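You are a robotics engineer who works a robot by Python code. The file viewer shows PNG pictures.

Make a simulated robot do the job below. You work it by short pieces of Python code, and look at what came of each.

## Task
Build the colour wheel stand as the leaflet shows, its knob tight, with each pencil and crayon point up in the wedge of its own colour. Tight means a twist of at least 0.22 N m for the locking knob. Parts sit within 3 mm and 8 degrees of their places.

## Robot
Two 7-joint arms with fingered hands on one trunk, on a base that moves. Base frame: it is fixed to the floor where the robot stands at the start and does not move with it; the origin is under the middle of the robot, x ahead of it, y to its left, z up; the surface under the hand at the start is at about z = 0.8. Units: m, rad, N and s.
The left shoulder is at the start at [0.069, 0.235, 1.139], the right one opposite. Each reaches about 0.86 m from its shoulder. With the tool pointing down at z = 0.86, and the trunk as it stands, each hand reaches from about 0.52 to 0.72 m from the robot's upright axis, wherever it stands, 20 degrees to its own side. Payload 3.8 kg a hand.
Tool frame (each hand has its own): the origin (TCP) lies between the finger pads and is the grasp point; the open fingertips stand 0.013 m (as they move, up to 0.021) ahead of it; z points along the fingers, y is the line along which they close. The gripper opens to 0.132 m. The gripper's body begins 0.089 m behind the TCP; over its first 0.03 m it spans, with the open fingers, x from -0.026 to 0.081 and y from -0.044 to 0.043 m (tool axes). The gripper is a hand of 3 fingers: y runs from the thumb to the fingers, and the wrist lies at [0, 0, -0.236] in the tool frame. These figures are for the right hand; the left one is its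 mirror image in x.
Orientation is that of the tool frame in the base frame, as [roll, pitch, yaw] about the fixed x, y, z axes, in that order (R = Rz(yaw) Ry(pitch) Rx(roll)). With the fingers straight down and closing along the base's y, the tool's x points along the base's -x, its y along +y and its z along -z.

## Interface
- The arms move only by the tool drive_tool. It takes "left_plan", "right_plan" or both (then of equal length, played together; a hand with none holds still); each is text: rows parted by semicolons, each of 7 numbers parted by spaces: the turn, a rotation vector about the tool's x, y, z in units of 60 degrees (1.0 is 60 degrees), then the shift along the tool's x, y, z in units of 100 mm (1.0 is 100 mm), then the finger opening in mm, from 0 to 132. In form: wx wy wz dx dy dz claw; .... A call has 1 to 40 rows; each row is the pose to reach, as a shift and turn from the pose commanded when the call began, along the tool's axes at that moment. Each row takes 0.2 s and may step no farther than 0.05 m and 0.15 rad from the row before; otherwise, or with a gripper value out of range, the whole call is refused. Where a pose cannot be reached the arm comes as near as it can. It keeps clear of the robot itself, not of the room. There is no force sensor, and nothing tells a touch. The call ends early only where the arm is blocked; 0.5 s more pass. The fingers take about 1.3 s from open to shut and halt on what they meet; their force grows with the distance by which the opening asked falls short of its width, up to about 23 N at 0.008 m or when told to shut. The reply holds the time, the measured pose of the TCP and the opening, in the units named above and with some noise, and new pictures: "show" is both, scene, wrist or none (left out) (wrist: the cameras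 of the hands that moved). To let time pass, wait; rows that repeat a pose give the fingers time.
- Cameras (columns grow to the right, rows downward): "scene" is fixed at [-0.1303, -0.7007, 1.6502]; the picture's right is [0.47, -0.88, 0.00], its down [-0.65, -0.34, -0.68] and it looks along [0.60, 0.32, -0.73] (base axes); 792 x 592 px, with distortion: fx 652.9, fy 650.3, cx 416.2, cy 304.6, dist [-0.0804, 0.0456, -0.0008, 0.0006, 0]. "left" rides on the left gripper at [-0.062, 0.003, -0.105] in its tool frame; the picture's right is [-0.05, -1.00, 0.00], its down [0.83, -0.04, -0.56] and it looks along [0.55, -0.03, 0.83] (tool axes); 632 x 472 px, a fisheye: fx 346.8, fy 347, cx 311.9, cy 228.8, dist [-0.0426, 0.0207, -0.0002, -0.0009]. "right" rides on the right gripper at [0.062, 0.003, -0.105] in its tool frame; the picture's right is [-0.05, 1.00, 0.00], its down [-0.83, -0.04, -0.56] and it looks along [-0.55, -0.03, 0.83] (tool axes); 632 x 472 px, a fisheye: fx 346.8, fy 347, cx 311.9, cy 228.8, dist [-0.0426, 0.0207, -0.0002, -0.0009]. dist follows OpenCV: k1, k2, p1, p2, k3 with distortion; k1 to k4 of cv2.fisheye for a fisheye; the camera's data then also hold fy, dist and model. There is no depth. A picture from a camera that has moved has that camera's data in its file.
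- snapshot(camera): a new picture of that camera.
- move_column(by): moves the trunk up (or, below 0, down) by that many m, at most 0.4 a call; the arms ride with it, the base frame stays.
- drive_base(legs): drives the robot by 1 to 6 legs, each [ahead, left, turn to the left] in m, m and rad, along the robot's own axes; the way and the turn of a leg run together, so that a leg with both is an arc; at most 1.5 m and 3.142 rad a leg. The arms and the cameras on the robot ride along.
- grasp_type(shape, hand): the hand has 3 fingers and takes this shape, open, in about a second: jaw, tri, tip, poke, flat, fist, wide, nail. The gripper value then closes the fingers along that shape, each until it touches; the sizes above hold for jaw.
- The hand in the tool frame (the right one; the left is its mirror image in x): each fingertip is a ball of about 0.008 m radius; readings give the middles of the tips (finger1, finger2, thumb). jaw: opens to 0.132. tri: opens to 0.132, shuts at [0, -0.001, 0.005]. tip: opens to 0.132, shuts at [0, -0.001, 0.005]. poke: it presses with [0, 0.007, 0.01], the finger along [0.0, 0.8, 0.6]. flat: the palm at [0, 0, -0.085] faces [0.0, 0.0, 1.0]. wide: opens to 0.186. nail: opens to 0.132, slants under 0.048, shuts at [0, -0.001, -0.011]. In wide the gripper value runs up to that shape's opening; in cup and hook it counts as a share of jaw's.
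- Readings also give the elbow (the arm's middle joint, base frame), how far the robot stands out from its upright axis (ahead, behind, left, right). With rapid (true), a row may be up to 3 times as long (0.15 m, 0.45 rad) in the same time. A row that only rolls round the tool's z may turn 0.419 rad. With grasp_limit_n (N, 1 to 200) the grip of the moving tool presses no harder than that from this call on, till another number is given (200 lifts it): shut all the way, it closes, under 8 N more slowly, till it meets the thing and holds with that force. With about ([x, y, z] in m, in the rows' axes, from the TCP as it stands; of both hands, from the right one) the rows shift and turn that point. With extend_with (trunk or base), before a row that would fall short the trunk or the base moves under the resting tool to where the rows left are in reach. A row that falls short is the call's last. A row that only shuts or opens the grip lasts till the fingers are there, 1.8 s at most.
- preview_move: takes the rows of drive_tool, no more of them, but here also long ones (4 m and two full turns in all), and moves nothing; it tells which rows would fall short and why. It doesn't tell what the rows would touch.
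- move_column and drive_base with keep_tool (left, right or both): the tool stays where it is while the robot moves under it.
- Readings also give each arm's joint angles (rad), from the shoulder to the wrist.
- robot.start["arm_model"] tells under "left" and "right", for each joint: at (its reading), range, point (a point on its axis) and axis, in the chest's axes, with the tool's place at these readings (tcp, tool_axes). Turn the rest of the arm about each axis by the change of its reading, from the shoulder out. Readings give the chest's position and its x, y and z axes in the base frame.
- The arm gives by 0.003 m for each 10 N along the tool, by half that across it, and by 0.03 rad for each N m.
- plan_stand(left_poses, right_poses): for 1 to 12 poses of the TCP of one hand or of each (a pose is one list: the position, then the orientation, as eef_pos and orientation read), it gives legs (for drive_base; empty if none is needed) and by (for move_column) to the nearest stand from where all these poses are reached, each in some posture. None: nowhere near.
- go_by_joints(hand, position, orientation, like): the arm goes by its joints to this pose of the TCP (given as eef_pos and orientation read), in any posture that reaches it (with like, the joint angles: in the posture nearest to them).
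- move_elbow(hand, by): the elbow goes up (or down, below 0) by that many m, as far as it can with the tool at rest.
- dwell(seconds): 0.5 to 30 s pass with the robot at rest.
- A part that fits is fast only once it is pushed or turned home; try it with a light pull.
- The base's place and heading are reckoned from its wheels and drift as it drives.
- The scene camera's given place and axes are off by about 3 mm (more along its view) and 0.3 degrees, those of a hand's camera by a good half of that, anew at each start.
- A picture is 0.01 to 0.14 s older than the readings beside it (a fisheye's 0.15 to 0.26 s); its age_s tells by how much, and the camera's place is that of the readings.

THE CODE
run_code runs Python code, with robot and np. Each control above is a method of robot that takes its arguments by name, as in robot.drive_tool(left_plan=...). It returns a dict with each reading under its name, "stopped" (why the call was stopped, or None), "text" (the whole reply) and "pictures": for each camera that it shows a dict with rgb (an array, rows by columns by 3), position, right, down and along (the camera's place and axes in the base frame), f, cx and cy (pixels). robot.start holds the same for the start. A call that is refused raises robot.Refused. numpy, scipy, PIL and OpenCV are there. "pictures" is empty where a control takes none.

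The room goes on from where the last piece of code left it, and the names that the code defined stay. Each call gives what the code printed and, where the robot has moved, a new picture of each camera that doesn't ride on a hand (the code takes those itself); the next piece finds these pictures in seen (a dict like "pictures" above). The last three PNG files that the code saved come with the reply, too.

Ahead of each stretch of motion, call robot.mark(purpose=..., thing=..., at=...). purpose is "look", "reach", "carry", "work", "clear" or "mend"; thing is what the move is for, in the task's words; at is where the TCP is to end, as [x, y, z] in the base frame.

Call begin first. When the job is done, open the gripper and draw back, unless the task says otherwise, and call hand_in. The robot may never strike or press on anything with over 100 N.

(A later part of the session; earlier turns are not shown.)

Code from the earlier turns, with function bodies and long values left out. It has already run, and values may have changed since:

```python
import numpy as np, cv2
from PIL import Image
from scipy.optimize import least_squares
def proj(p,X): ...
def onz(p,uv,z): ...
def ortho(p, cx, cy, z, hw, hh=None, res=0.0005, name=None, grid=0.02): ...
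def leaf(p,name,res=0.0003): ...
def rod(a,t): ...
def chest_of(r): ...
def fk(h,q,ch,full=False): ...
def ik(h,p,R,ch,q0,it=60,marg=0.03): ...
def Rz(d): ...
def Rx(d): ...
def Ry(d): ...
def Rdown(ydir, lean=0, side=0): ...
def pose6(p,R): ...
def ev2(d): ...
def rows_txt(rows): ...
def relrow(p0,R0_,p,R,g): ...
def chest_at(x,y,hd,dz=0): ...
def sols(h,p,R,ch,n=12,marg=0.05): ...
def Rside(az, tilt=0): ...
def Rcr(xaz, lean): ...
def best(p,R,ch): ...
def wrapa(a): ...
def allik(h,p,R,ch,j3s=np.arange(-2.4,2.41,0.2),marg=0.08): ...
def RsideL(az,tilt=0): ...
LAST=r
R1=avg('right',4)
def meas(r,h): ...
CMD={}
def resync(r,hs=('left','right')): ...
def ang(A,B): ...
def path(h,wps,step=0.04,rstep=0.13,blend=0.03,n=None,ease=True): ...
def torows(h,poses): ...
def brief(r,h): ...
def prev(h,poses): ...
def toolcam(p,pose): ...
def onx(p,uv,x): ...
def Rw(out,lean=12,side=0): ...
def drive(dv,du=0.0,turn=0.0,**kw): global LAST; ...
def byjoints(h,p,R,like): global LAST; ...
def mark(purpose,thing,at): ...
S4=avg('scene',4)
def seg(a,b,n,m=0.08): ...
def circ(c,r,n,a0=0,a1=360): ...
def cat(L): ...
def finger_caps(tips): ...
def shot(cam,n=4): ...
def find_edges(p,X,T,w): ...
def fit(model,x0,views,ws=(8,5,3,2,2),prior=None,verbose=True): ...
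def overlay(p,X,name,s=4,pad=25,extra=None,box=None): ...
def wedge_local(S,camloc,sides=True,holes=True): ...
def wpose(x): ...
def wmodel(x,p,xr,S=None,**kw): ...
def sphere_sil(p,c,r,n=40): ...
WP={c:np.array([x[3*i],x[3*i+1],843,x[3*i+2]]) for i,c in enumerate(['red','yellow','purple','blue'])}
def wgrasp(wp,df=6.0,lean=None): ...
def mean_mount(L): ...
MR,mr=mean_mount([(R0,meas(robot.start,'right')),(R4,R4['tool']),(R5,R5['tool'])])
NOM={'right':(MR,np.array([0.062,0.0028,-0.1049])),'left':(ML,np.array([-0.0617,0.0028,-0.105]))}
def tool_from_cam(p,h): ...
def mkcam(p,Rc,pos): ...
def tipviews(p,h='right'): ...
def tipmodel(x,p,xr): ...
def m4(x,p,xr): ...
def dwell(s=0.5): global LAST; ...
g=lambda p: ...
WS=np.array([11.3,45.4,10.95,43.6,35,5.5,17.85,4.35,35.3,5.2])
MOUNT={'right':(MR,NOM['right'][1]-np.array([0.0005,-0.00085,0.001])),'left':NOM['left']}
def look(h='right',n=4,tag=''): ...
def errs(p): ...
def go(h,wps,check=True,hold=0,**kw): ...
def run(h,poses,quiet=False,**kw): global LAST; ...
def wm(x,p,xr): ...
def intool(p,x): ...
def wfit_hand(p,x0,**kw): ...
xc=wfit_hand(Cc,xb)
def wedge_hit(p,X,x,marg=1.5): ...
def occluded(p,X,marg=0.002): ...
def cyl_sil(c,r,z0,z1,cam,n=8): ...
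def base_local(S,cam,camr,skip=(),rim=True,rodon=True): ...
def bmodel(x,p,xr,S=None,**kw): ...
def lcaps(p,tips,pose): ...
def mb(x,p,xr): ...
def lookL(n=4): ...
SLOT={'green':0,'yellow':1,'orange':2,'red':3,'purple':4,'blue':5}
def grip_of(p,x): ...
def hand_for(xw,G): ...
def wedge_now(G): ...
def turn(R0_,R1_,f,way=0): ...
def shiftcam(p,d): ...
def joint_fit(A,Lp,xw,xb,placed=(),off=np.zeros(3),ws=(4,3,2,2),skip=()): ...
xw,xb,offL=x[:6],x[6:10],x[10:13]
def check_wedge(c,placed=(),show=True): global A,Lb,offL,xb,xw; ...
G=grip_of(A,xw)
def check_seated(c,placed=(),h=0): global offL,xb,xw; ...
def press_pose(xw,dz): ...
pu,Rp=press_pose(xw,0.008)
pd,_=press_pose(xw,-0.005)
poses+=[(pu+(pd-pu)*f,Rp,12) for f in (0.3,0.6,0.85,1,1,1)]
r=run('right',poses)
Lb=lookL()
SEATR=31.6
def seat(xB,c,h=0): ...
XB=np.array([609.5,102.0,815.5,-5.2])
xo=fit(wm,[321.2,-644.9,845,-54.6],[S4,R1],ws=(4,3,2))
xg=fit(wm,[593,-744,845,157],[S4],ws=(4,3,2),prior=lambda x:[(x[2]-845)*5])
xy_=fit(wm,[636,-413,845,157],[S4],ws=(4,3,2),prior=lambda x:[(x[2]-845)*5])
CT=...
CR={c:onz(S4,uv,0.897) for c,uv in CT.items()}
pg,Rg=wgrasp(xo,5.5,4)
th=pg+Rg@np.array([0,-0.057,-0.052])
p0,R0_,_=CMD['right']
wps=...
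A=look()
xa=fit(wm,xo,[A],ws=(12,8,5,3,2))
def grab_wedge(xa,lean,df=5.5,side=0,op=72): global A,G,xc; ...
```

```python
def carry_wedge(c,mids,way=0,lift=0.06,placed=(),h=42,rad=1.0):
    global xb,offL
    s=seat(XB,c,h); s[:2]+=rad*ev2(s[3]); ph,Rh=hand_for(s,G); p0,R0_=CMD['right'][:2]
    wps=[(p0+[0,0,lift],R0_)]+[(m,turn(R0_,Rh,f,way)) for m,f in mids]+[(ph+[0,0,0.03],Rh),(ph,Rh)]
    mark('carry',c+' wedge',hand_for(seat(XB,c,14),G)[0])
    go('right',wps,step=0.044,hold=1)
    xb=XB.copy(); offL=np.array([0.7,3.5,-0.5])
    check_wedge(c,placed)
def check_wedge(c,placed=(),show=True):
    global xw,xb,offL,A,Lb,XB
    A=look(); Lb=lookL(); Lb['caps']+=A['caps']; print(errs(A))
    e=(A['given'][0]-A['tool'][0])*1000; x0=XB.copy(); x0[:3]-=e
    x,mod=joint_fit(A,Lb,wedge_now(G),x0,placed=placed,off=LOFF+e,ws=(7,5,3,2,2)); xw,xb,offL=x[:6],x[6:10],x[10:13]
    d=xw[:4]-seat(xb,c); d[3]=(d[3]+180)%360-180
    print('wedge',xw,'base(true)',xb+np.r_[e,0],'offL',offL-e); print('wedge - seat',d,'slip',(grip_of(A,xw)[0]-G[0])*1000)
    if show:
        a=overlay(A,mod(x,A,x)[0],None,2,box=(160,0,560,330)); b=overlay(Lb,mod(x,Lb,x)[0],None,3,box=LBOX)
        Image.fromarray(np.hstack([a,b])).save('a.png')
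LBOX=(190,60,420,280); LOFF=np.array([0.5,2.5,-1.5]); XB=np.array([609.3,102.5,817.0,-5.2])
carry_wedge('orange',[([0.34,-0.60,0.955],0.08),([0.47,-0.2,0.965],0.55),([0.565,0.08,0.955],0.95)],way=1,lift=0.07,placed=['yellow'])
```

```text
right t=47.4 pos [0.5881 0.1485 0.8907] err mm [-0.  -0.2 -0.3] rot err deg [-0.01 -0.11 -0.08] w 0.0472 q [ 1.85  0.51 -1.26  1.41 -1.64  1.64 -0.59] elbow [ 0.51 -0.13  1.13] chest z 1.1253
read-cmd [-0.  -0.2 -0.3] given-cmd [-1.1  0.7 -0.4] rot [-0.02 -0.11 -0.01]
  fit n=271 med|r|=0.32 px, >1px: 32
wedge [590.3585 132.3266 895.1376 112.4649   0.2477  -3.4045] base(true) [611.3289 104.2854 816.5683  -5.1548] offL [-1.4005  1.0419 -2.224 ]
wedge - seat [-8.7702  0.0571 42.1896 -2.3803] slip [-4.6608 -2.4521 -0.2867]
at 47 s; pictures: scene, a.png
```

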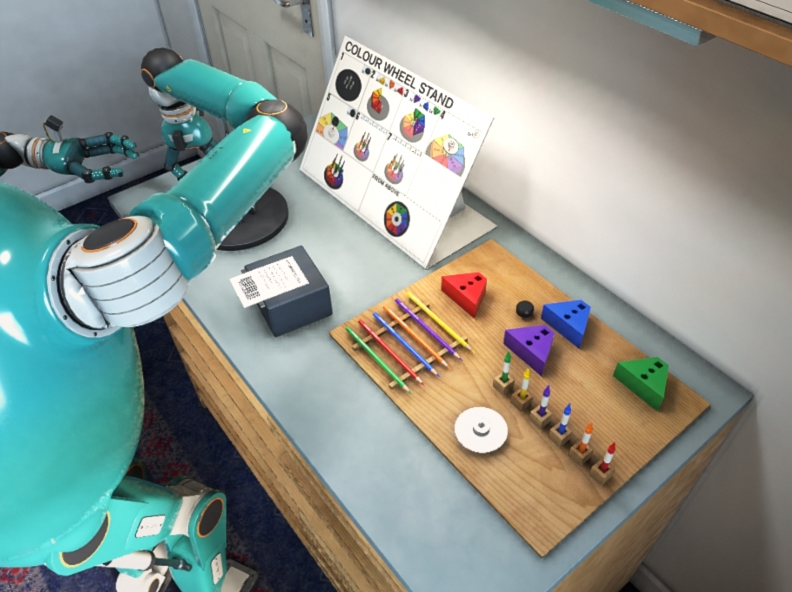

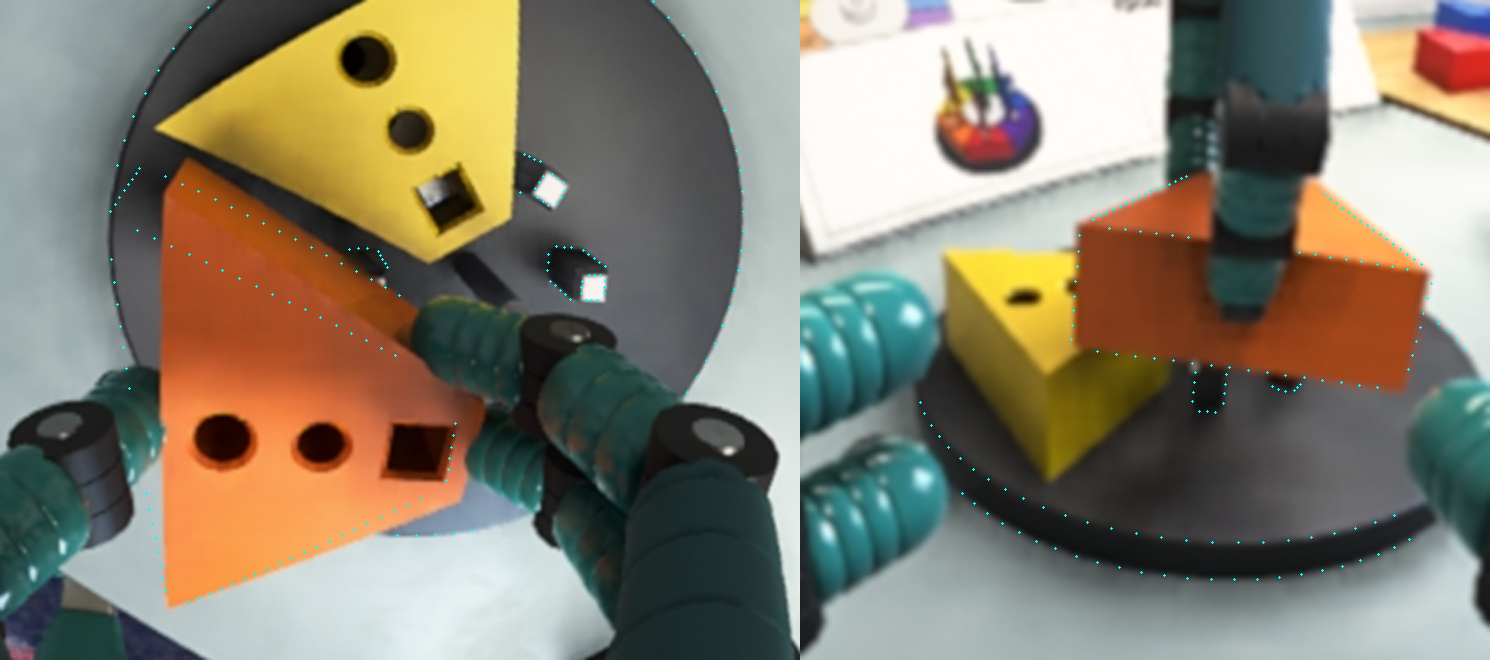

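```python
print(LAST['right_fingertips'])
def pnp_wedge(p,uvs,x0):
    pts={'oL':[WS[1],-WS[3],0],'oR':[WS[1],WS[3],0],'iL':[-WS[0],-WS[2],0],'iR':[-WS[0],WS[2],0],'sq':[0,0,0],'pe':[WS[6],0,0],'cr':[WS[8],0,0],'oLb':[WS[1],-WS[3],-35],'oRb':[WS[1],WS[3],-35]}
    def f(x):
        t,R=wpose(x); return np.concatenate([proj(pp,t+R@np.array(pts[k])/1000)-np.array(v) for pp,k,v in uvs])
    s=least_squares(f,x0); print(s.fun.round(1)); return s.x
obs=[(A,'oL',(160+164/2,190/2)),(A,'oR',(160+168/2,607/2)),(A,'sq',(160+418/2,451/2)),(A,'pe',(160+322/2,445/2)),(A,'cr',(160+223/2,440/2)),(A,'oLb',(160+188/2,158/2)),(A,'iR',(160+462/2,500/2))]
x0=pnp_wedge(A,obs,xw); print(x0)
e=(A['given'][0]-A['tool'][0])*1000
x,mod=joint_fit(A,Lb,x0,xb,placed=['yellow'],off=LOFF+e,ws=(5,3,2,2)); xw,xb,offL=x[:6],x[6:10],x[10:13]; print(xw,xb,offL,xw[:4]-seat(xb,'orange'))
t,R=wpose(xw); P_,R_=A['tool']
for tp in LAST['right_fingertips']: print('tip in wedge',R.T@(P_+R_@np.array(tp)-t)*1000)
a=overlay(A,mod(x,A,x)[0],None,2,box=(160,0,560,330)); b=overlay(Lb,mod(x,Lb,x)[0],None,3,box=LBOX); Image.fromarray(np.hstack([a,b])).save('a.png')
```

```text
[[0.0123, 0.0264, 0.0035], [-0.0117, 0.0363, 0.0053], [-0.0004, -0.0319, 0.0045]]
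[ 0.8  0.6  1.2  1.2 -0.4 -0.6 -1.2 -0.  -1.1  0.1  0.7 -1.2  0.2 -0.1]
[590.8809 127.3698 895.7325 107.117    0.7937  -0.3833]
  fit n=316 med|r|=0.22 px, >1px: 33
[590.0252 127.9366 895.1481 106.9116   1.393   -0.2985] [612.4463 103.6834 817.3869  -5.0621] [-2.5839  1.4193 -3.3381] [-9.0974 -4.4006 41.7612 -8.0263]
tip in wedge [ -3.9169 -20.2558  -6.1417]
tip in wedge [-17.3012   2.0277  -7.3907]
tip in wedge [51.7893  0.8693 -9.5662]
at 47 s; pictures: a.png
```

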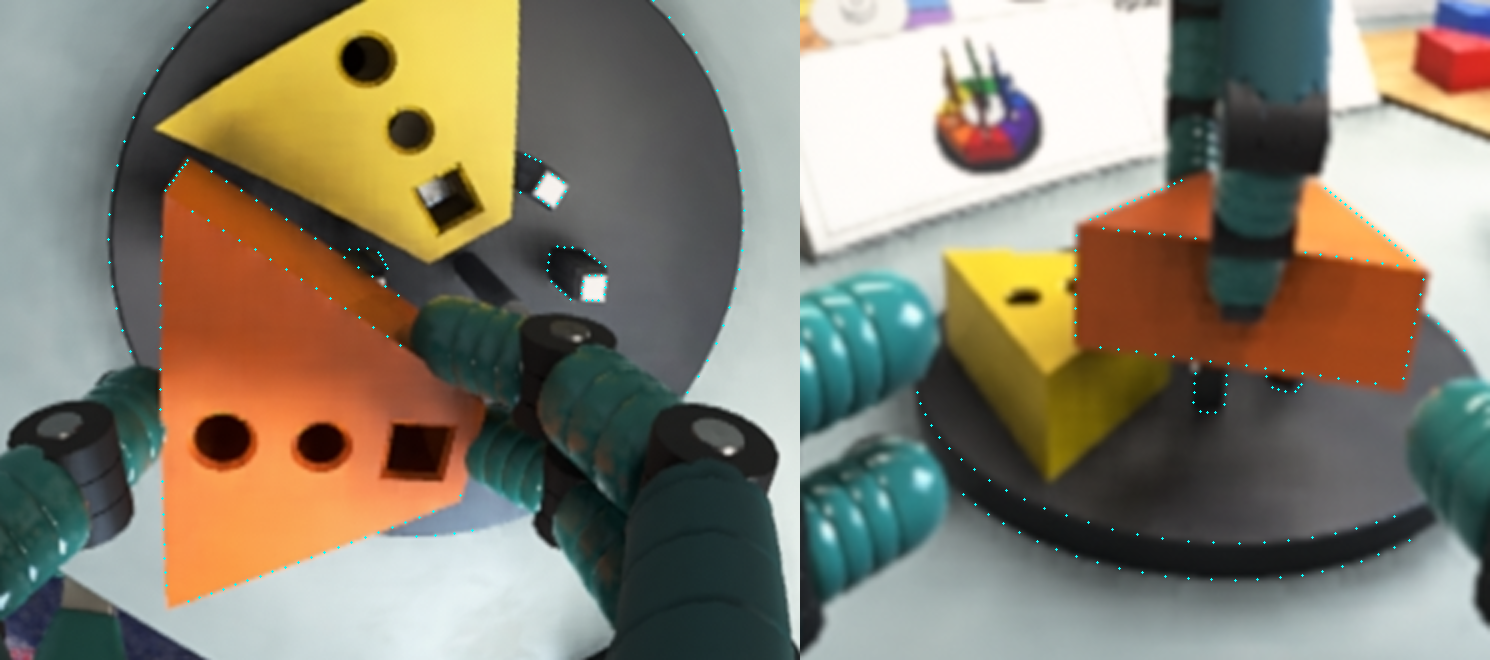

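```python
def to_seat(c,hs,rad=0,step=0.008,hold=1):
    global G
    G=grip_of(A,xw); wps=[]
    for h,r_ in hs:
        s=seat(xb,c,h); s[:2]+=r_*ev2(s[3]); wps.append(hand_for(s,G))
    go('right',wps,step=step,rstep=0.08,hold=hold,blend=0)
XB=np.array([610.5,103.5,817,-5.2]); LOFF=np.array([-1.,1.5,-2.3])
to_seat('orange',[(40,2),(26,0.8)])
check_wedge('orange',['yellow']); print(LAST['right_fingertips'])
```

```text
right t=48.9 pos [0.5938 0.1549 0.8757] err mm [-0.1  1.5  0. ] rot err deg [ 0.06 -0.18 -0.32] w 0.0472 q [ 1.83  0.5  -1.27  1.38 -1.66  1.59 -0.75] elbow [ 0.51 -0.13  1.11] chest z 1.1253
read-cmd [-0.1  1.5  0. ] given-cmd [-1.7  0.9  0.5] rot [ 0.14 -0.15 -0.32]
  fit n=255 med|r|=0.23 px, >1px: 22
wedge [598.8772 133.0948 879.6191 114.8985  -0.1693  -0.1162] base(true) [609.9795 103.5658 817.593   -5.2853] offL [-0.6938  2.4443 -2.6333]
wedge - seat [ 0.4281  1.7102 26.5291  0.1838] slip [ 0.0932  0.0336 -0.2314]
[[0.0123, 0.0264, 0.0035], [-0.0117, 0.0363, 0.0053], [-0.0004, -0.0319, 0.0045]]
at 49 s; pictures: scene, a.png
```

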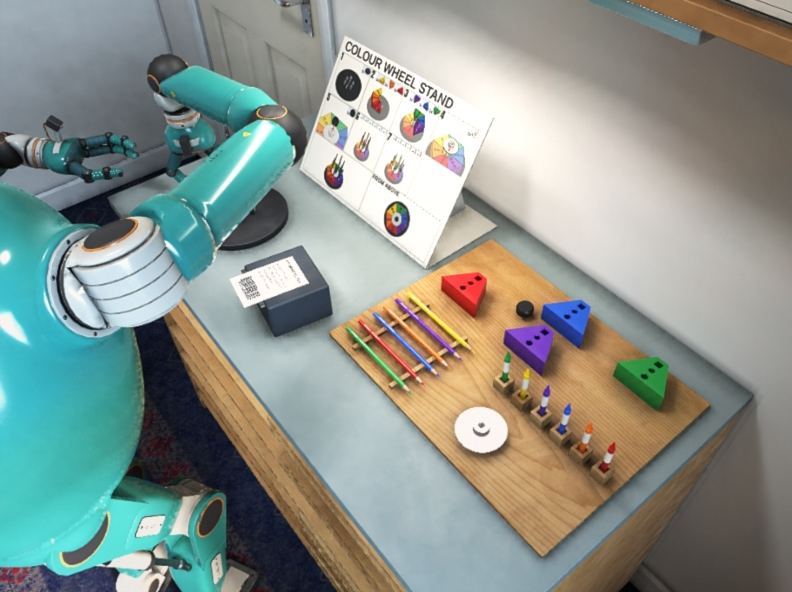

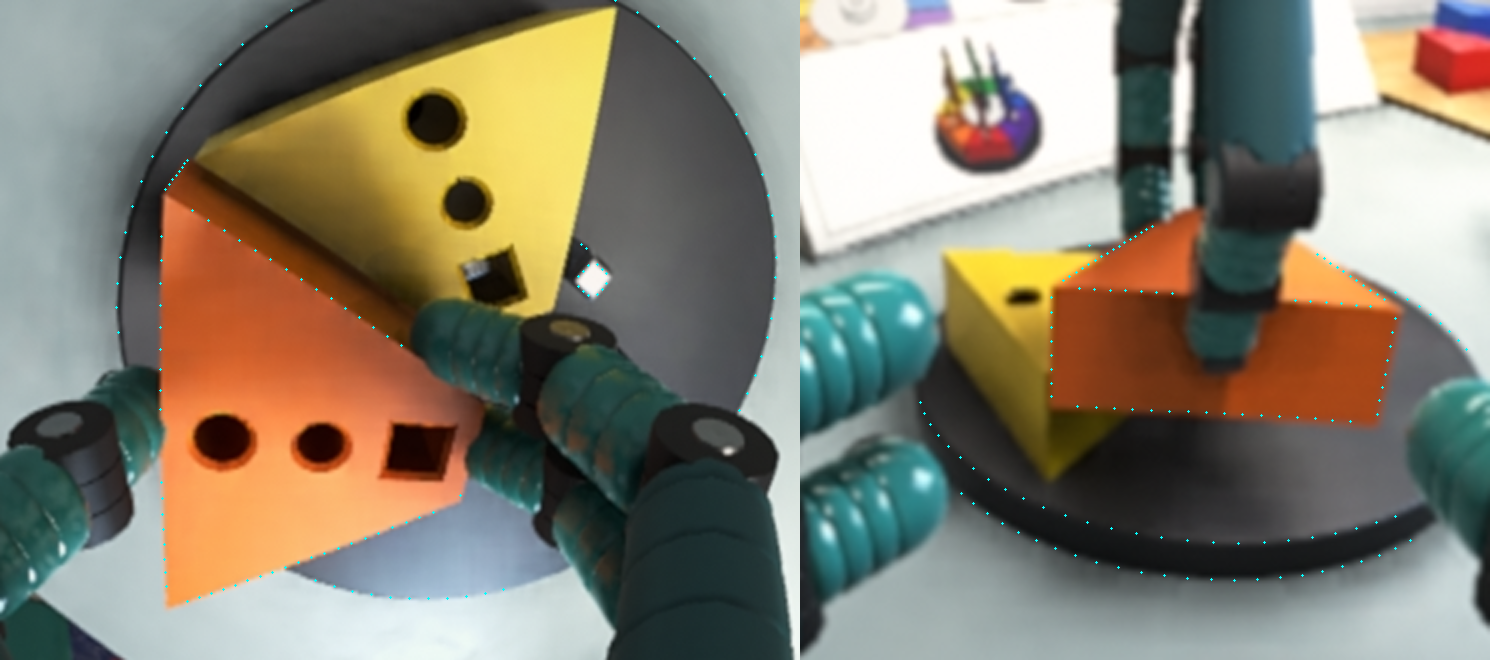

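```python
to_seat('orange',[(23,0),(14.5,0)],step=0.004)
check_wedge('orange',['yellow']); print(LAST['right_fingertips'])
```

```text
right t=50.2 pos [0.593  0.1569 0.8699] err mm [-0.6  5.2  6.3] rot err deg [-0.55 -0.34  0.1 ] w 0.0477 q [ 1.82  0.48 -1.28  1.36 -1.66  1.6  -0.75] elbow [ 0.51 -0.12  1.12] chest z 1.125
read-cmd [-0.6  5.2  6.3] given-cmd [-2.2  5.2  6.2] rot [-0.52 -0.39  0.07]
  fit n=263 med|r|=0.24 px, >1px: 60
wedge [598.044  131.8802 867.9188 114.7989   1.4476   1.4814] base(true) [610.6    105.1413 816.3366  -5.1584] offL [-0.6895  0.9568 -0.4125]
wedge - seat [-1.4971  3.2904 21.7507 -0.0427] slip [-0.0701 -0.6209 -0.3568]
[[0.0122, 0.0256, 0.0044], [-0.0121, 0.035, 0.0051], [-0.0004, -0.0319, 0.0045]]
at 50 s; pictures: scene, a.png
```

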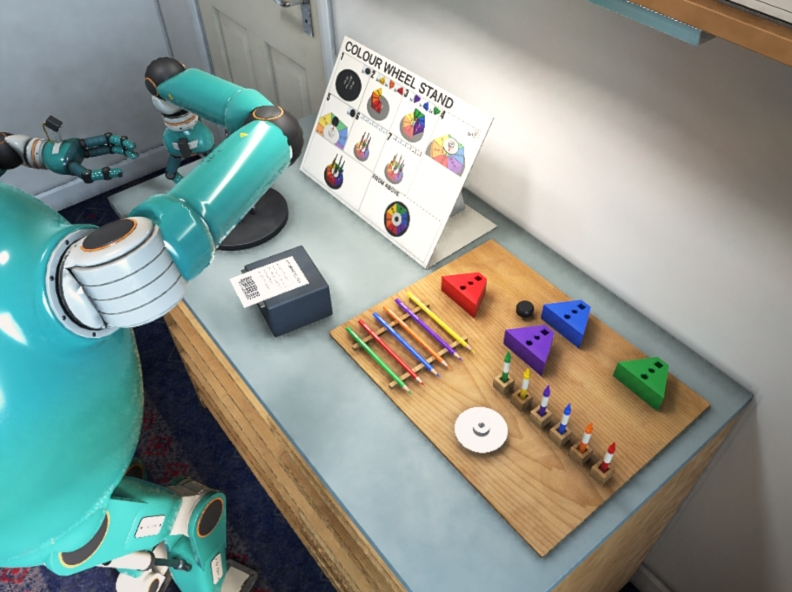

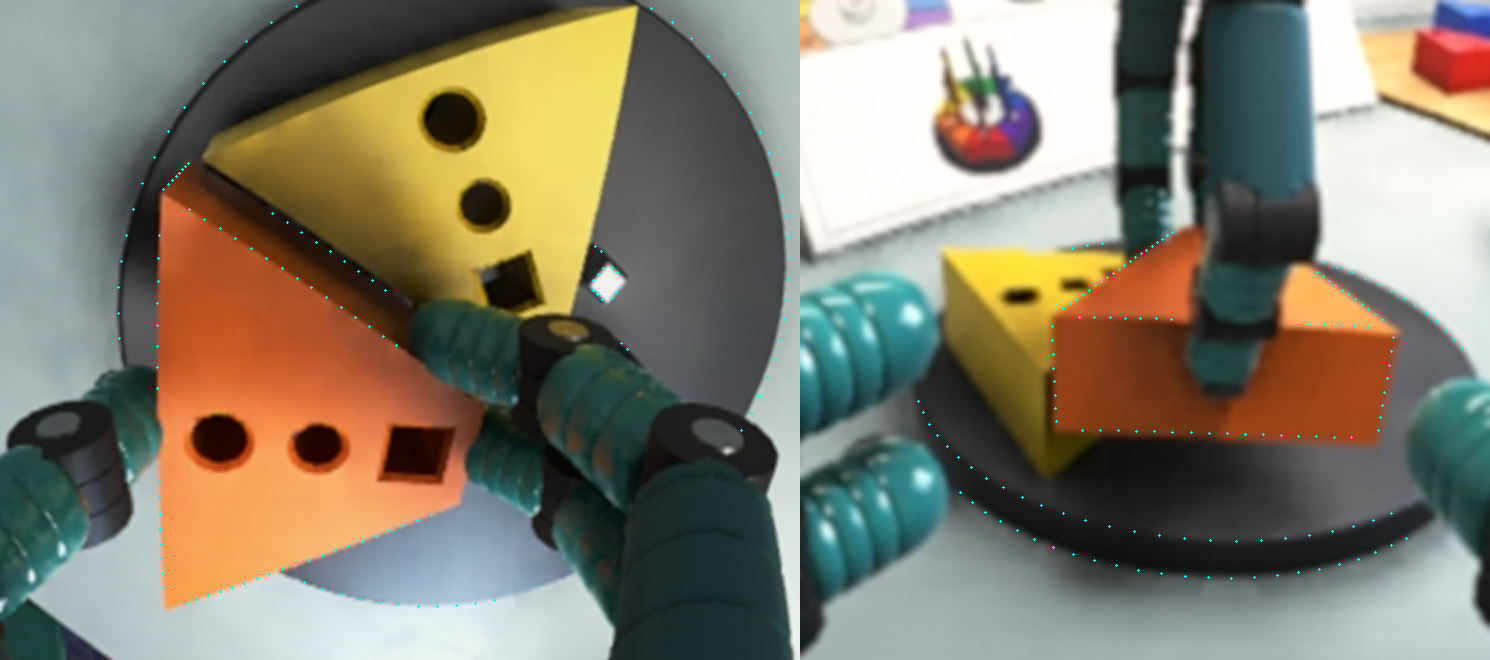

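```python
G=grip_of(A,xw); xb=XB.copy(); xb[:3]+=[1.2,-1,-0.5]
s=seat(xb,'orange',0); er=np.r_[ev2(s[3]),0]; et=np.r_[ev2(s[3]+90),0]
spot=s.copy(); spot[:3]+=28*er+27*et
def at_h(s,h): q=s.copy(); q[2]+=h; return q
up=s.copy(); up[:3]+=5*er
mark('mend','orange wedge',hand_for(spot,G)[0])
go('right',[hand_for(at_h(up,30),G),hand_for(at_h(spot,28),G),hand_for(at_h(spot,6),G),hand_for(at_h(spot,-1),G)],step=0.012,blend=0.004,hold=1)
A=look(); print(errs(A)); xw=wfit_hand(A,wedge_now(G)); print(xw,(grip_of(A,xw)[0]-G[0])*1000)
Lb=lookL(); Image.fromarray(np.hstack([cv2.resize(A['rgb'][0:330,160:560],None,fx=2,fy=2,interpolation=2),cv2.resize(Lb['rgb'][60:280,190:420],None,fx=3,fy=3,interpolation=2)])).save('a.png')
```

```text
right t=52.4 pos [0.557  0.1658 0.8507] err mm [-0.8  0.5  2.9] rot err deg [ 0.01 -0.16  0.08] w 0.0471 q [ 1.78  0.5  -1.29  1.52 -1.7   1.54 -0.62] elbow [ 0.51 -0.13  1.1 ] chest z 1.1251
read-cmd [-0.8  0.5  2.9] given-cmd [-2.7 -0.4  3.1] rot [-0.02 -0.14  0.01]
  fit n=75 med|r|=0.10 px, >1px: 0
[562.5056 144.8314 851.7532 114.4679  -0.8846   0.3255] [ 0.0242  0.5524 -0.2395]
at 52 s; pictures: scene, a.png
```

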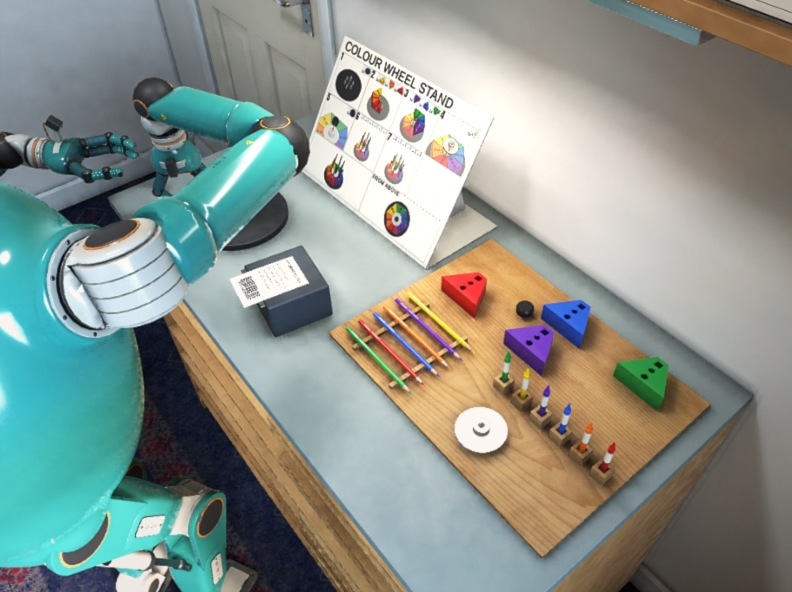

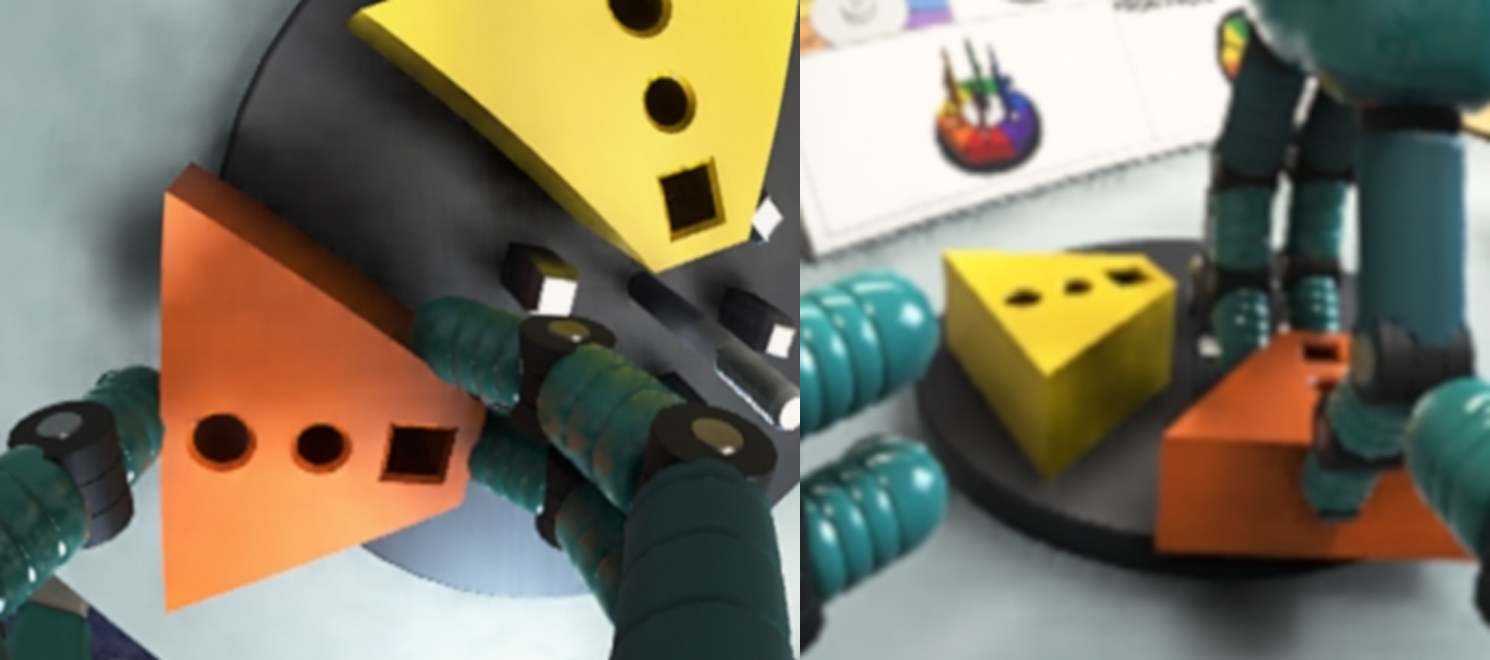

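```python
p0,R0_,_=CMD['right']
x1=xw[:4].copy(); x1[2]+=2.0
pg,Rg=wgrasp(x1,5.5,8)
run('right',[(p0+[0,0,0.002],R0_,60),(p0+[0,0,0.002],R0_,68),(p0+[0,0,0.002],R0_,68)],quiet=True)
go('right',[(pg,Rg,68)],step=0.005,rstep=0.07,hold=1)
B=look(); xb_=fit(wm,x1,[B],ws=(8,5,3,2)); print(errs(B),'shift',xb_-x1,B['tips'])
overlay(B,wm(xb_,B,xb_)[0],'b.png',2,box=(60,20,560,380))
def close_wedge(xb_,lean=8,df=5.5,op=62,ask=51):
    global A,G,xc
    pg,Rg=wgrasp(xb_,df,lean)
    r=run('right',[(pg,Rg,op),(pg,Rg,ask),(pg,Rg,ask)]); print(r['right_fingertips'])
    A=look(); xc=wfit_hand(A,xb_); G=grip_of(A,xc); print('held',xc,G[0]*1000)
    t,R=wpose(xc); P_,R_=A['tool']; print('tips in wedge',[(R.T@(P_+R_@np.array(tp)-t)*1000).round(1) for tp in LAST['right_fingertips']])
    overlay(A,wm(xc,A,xc)[0],'a.png',2,box=(60,20,560,380))
assert np.abs(xb_-x1)[:3].max()<5
close_wedge(xb_)
```

```text
right t=55.1 pos [0.5558 0.1606 0.8468] err mm [ 0.6 -0.3 -0.6] rot err deg [-0.15  0.19 -0.06] w 0.0678 q [ 1.81  0.43 -1.34  1.45 -1.71  1.63 -0.46] elbow [ 0.5 -0.1  1.1] chest z 1.1249
  fit n=100 med|r|=0.14 px, >1px: 4
read-cmd [ 0.6 -0.3 -0.6] given-cmd [-1.6 -0.2 -0.7] rot [ 0.07  0.21 -0.03] shift [-1.2529 -0.4871  1.3753 -0.6129] [[0.0118, 0.042, 0.0054], [-0.0119, 0.0419, 0.0055], [-0.0005, -0.0431, 0.0036]]
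right t=56.7 pos [0.5546 0.1605 0.8475] err mm [ 0.5  0.1 -1.3] rot err deg [-0.09  0.21  0.21] w 0.0535 q [ 1.82  0.44 -1.33  1.46 -1.7   1.63 -0.44] elbow [ 0.51 -0.1   1.11] chest z 1.125
[[0.0123, 0.0344, 0.0054], [-0.0126, 0.0344, 0.0049], [0.0001, -0.0362, 0.0039]]
  fit n=91 med|r|=0.09 px, >1px: 4
held [561.1481 143.8589 855.5565 113.102    0.3792  -0.367 ] [-0.292  18.7713 -4.1865]
tips in wedge [array([-16.6, -12.8,  -7.5]), array([-16.9,  12.1,  -6.9]), array([ 53.4,   0.4, -15.3])]
at 57 s; pictures: scene, b.png, a.png
```

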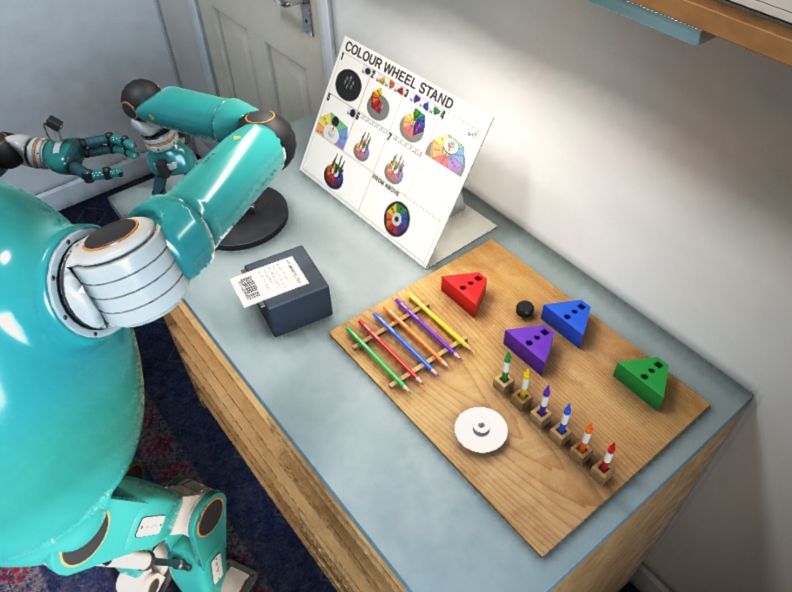

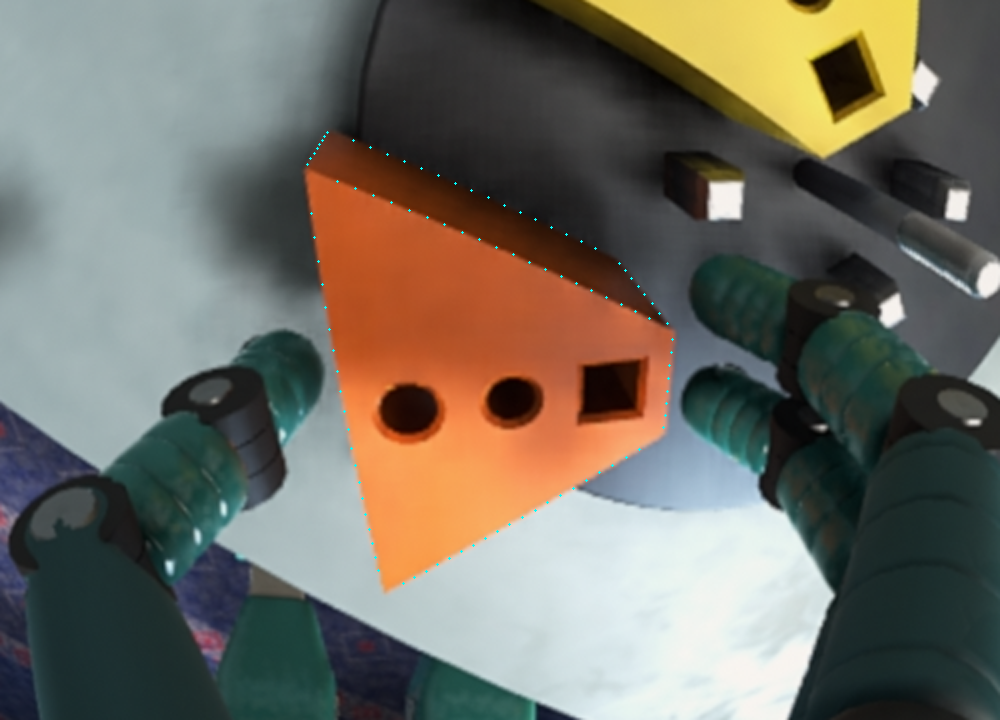

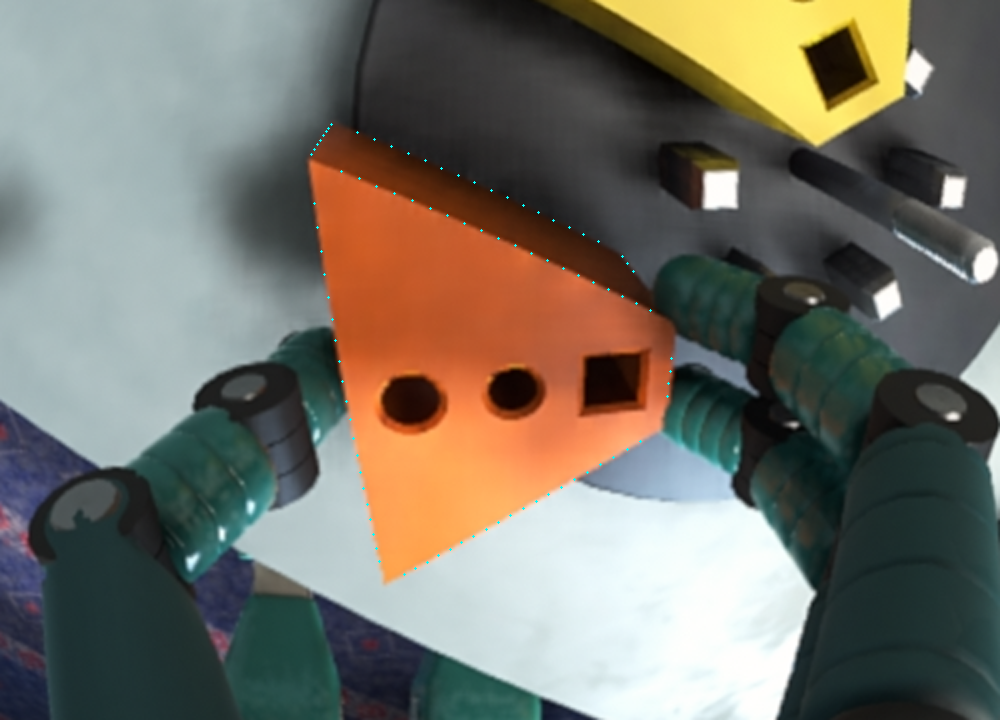

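```python
e=(A['given'][0]-A['tool'][0])*1000; x0=XB.copy(); x0[:3]-=e
A['wedges']=[xc,seat(x0,'yellow')]; xb=fit(lambda x,p,xr:bmodel(x,p,xr,skip=[1]),x0,[A],ws=(6,4,2,2)); print(xb,xb[:3]+e)
s=seat(xb,'orange'); s2=s.copy(); s2[:2]+=2*ev2(s[3]); s3=s.copy(); s3[:2]+=1*ev2(s[3])
p0,R0_,_=CMD['right']
mark('carry','orange wedge',hand_for(at_h(s,14),G)[0])
go('right',[(p0+[0,0,0.04],R0_),hand_for(at_h(s2,45),G),hand_for(at_h(s3,27),G)],step=0.014,blend=0.004,hold=1)
check_wedge('orange',['yellow']); print(LAST['right_fingertips'])
```

```text
fit n=139 med|r|=0.37 px, >1px: 17
[611.8629 104.2021 817.87    -5.1334] [610.5774 103.8248 816.1678]
right t=58.9 pos [0.5905 0.1499 0.8738] err mm [-0.1 -0.3 -0.4] rot err deg [-0.24 -0.26 -0.24] w 0.0539 q [ 1.85  0.46 -1.31  1.36 -1.68  1.65 -0.59] elbow [ 0.5  -0.11  1.12] chest z 1.1249
read-cmd [-0.1 -0.3 -0.4] given-cmd [-1.2 -0.5 -1.2] rot [-0.23 -0.16 -0.17]
  fit n=294 med|r|=0.21 px, >1px: 46
wedge [598.1395 134.0426 881.06   115.0145   0.9058  -0.4001] base(true) [611.1528 103.4193 815.9639  -5.2166] offL [-1.2191  2.7135  1.2596]
wedge - seat [-0.9476  1.3869 27.9156  0.2311] slip [ 0.099  -0.216  -0.2212]
[[0.0123, 0.0344, 0.0054], [-0.0126, 0.0344, 0.0049], [0.0001, -0.0362, 0.0039]]
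at 59 s; pictures: scene, a.png
```

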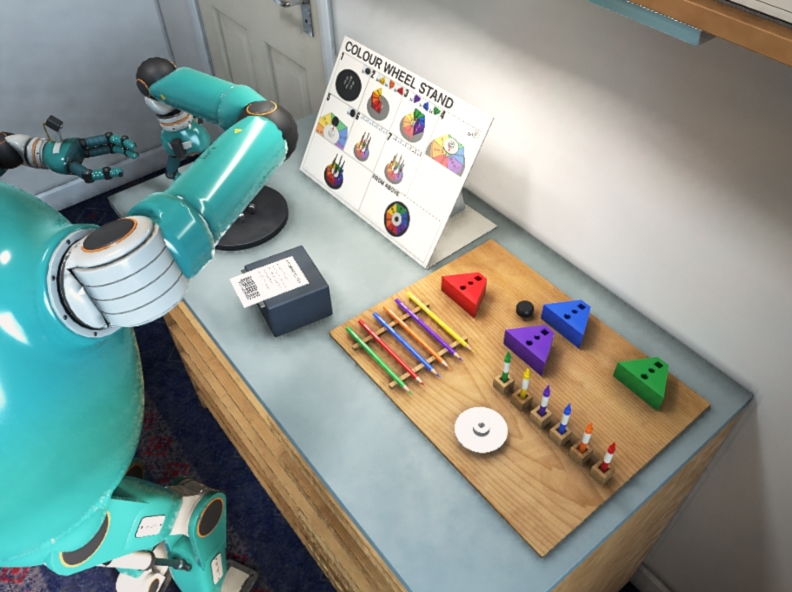

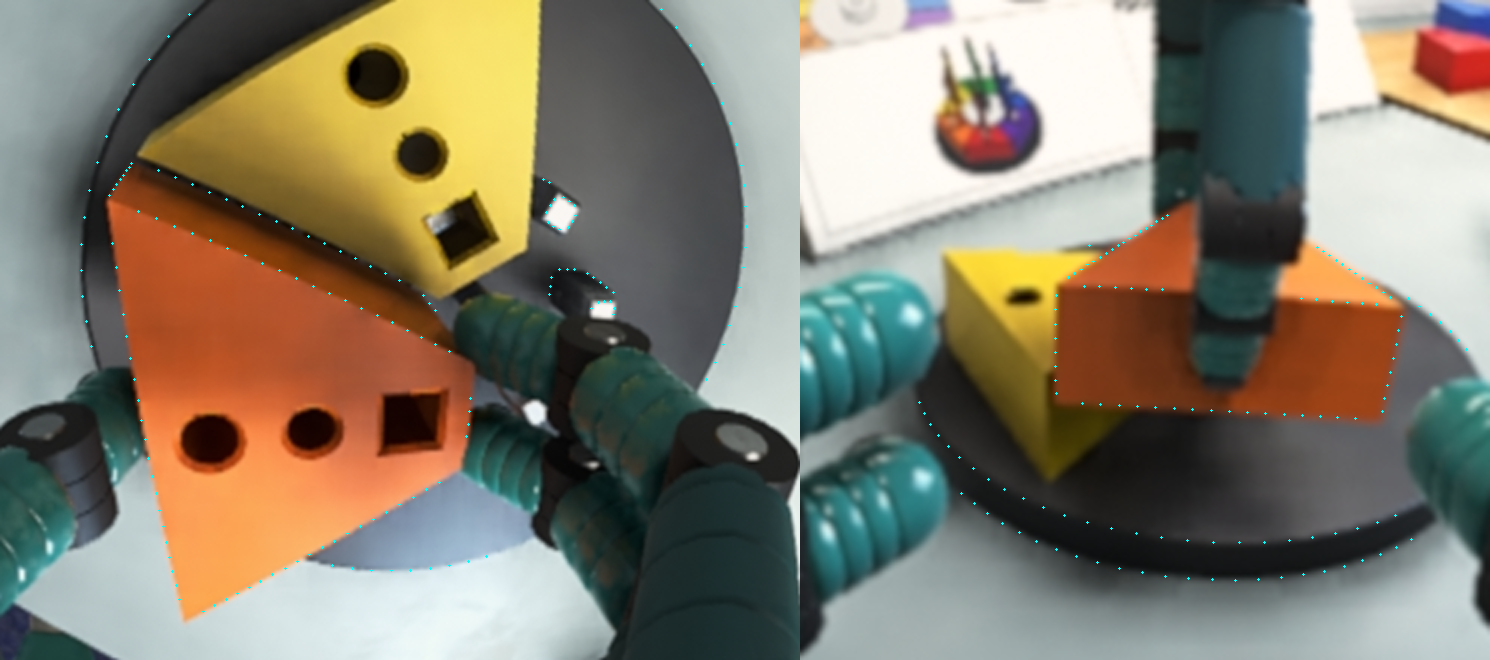

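```python
to_seat('orange',[(24,-0.3),(14,-0.3)],step=0.004)
check_wedge('orange',['yellow']); print(LAST['right_fingertips'])
```

```text
right t=60.4 pos [0.5915 0.1479 0.8615] err mm [-0.1 -0.7  0.9] rot err deg [-0.11 -0.38 -0.07] w 0.0537 q [ 1.83  0.47 -1.31  1.36 -1.68  1.63 -0.6 ] elbow [ 0.51 -0.11  1.11] chest z 1.125
read-cmd [-0.1 -0.7  0.9] given-cmd [-3.6 -0.2  0.4] rot [-0.13 -0.28 -0.12]
  fit n=279 med|r|=0.21 px, >1px: 50
wedge [598.9236 132.4721 866.7719 115.1535   0.3655  -0.7056] base(true) [609.3285 103.7648 815.9433  -5.0627] offL [0.8192 1.9931 0.8899]
wedge - seat [-0.6544 -0.1033 15.2608  0.2163] slip [-0.2184 -0.2466  0.3489]
[[0.0123, 0.0344, 0.0054], [-0.0126, 0.0344, 0.0049], [0.0001, -0.0362, 0.0039]]
at 60 s; pictures: scene, a.png
```

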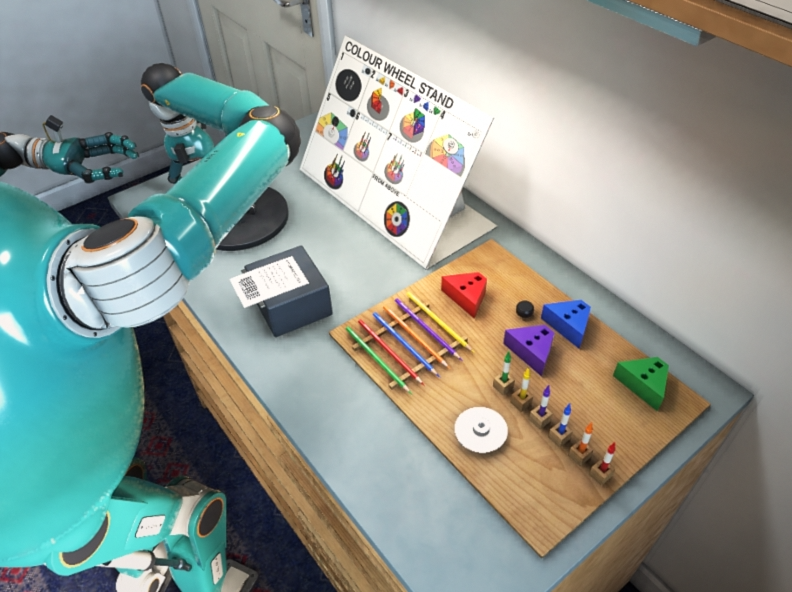

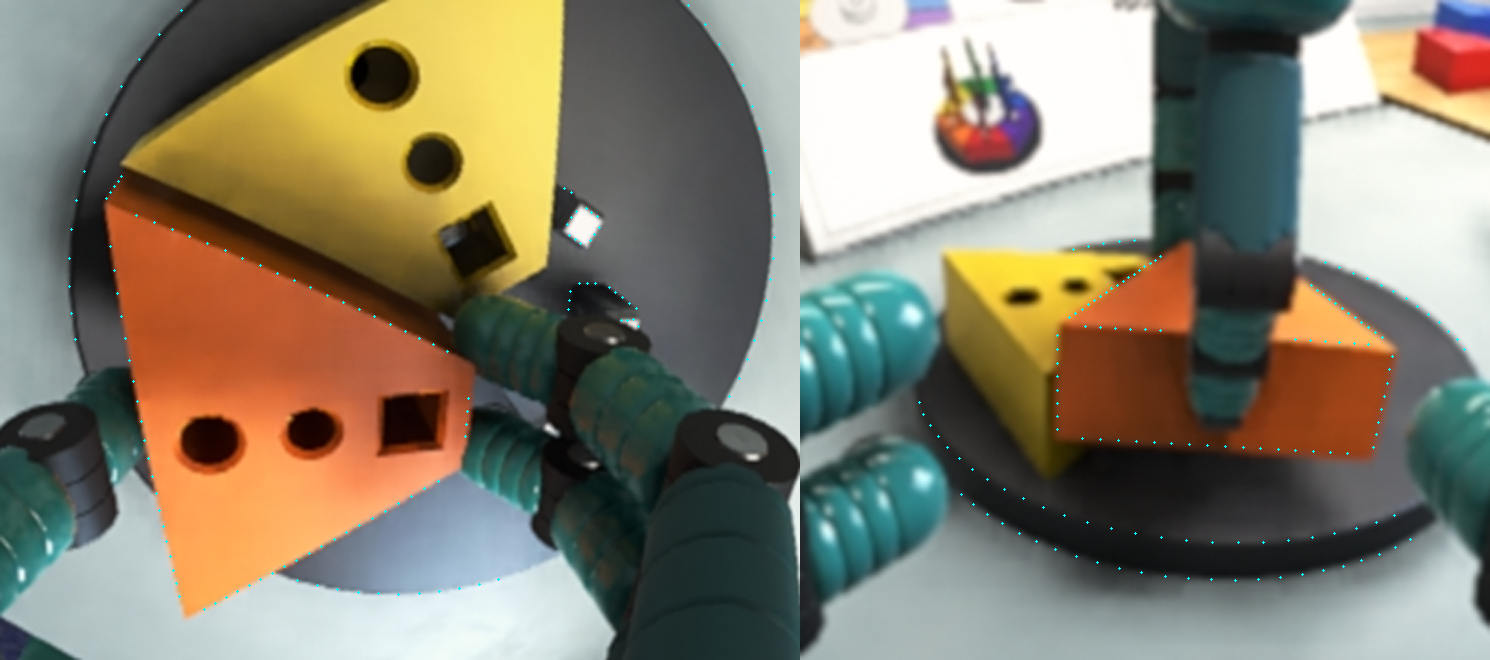

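```python
def let_slide(c,placed):
    global A,Lb
    p0,R0_,_=CMD['right']; mark('clear',c+' wedge',p0)
    run('right',[(p0+[0,0,-0.0005],R0_,61)]*3)
    A=look(); Lb=lookL(); check_seated(c,placed)
let_slide('orange',['yellow'])
```

```text
right t=61.8 pos [0.5905 0.1505 0.8614] err mm [-1.1  1.9  1.3] rot err deg [-0.11 -0.38 -0.07] w 0.0601 q [ 1.83  0.46 -1.31  1.36 -1.68  1.63 -0.59] elbow [ 0.51 -0.11  1.12] chest z 1.125
  fit n=274 med|r|=0.27 px, >1px: 64
wedge [600.775  131.3598 853.7922 114.8482   0.8224   1.1989] base [613.547  102.6214 816.358   -4.8341] offL [-3.2193  3.3487  0.4862]
wedge - seat [ 0.6656  0.1379  1.4342 -0.3177]
at 62 s; pictures: scene, a.png
```

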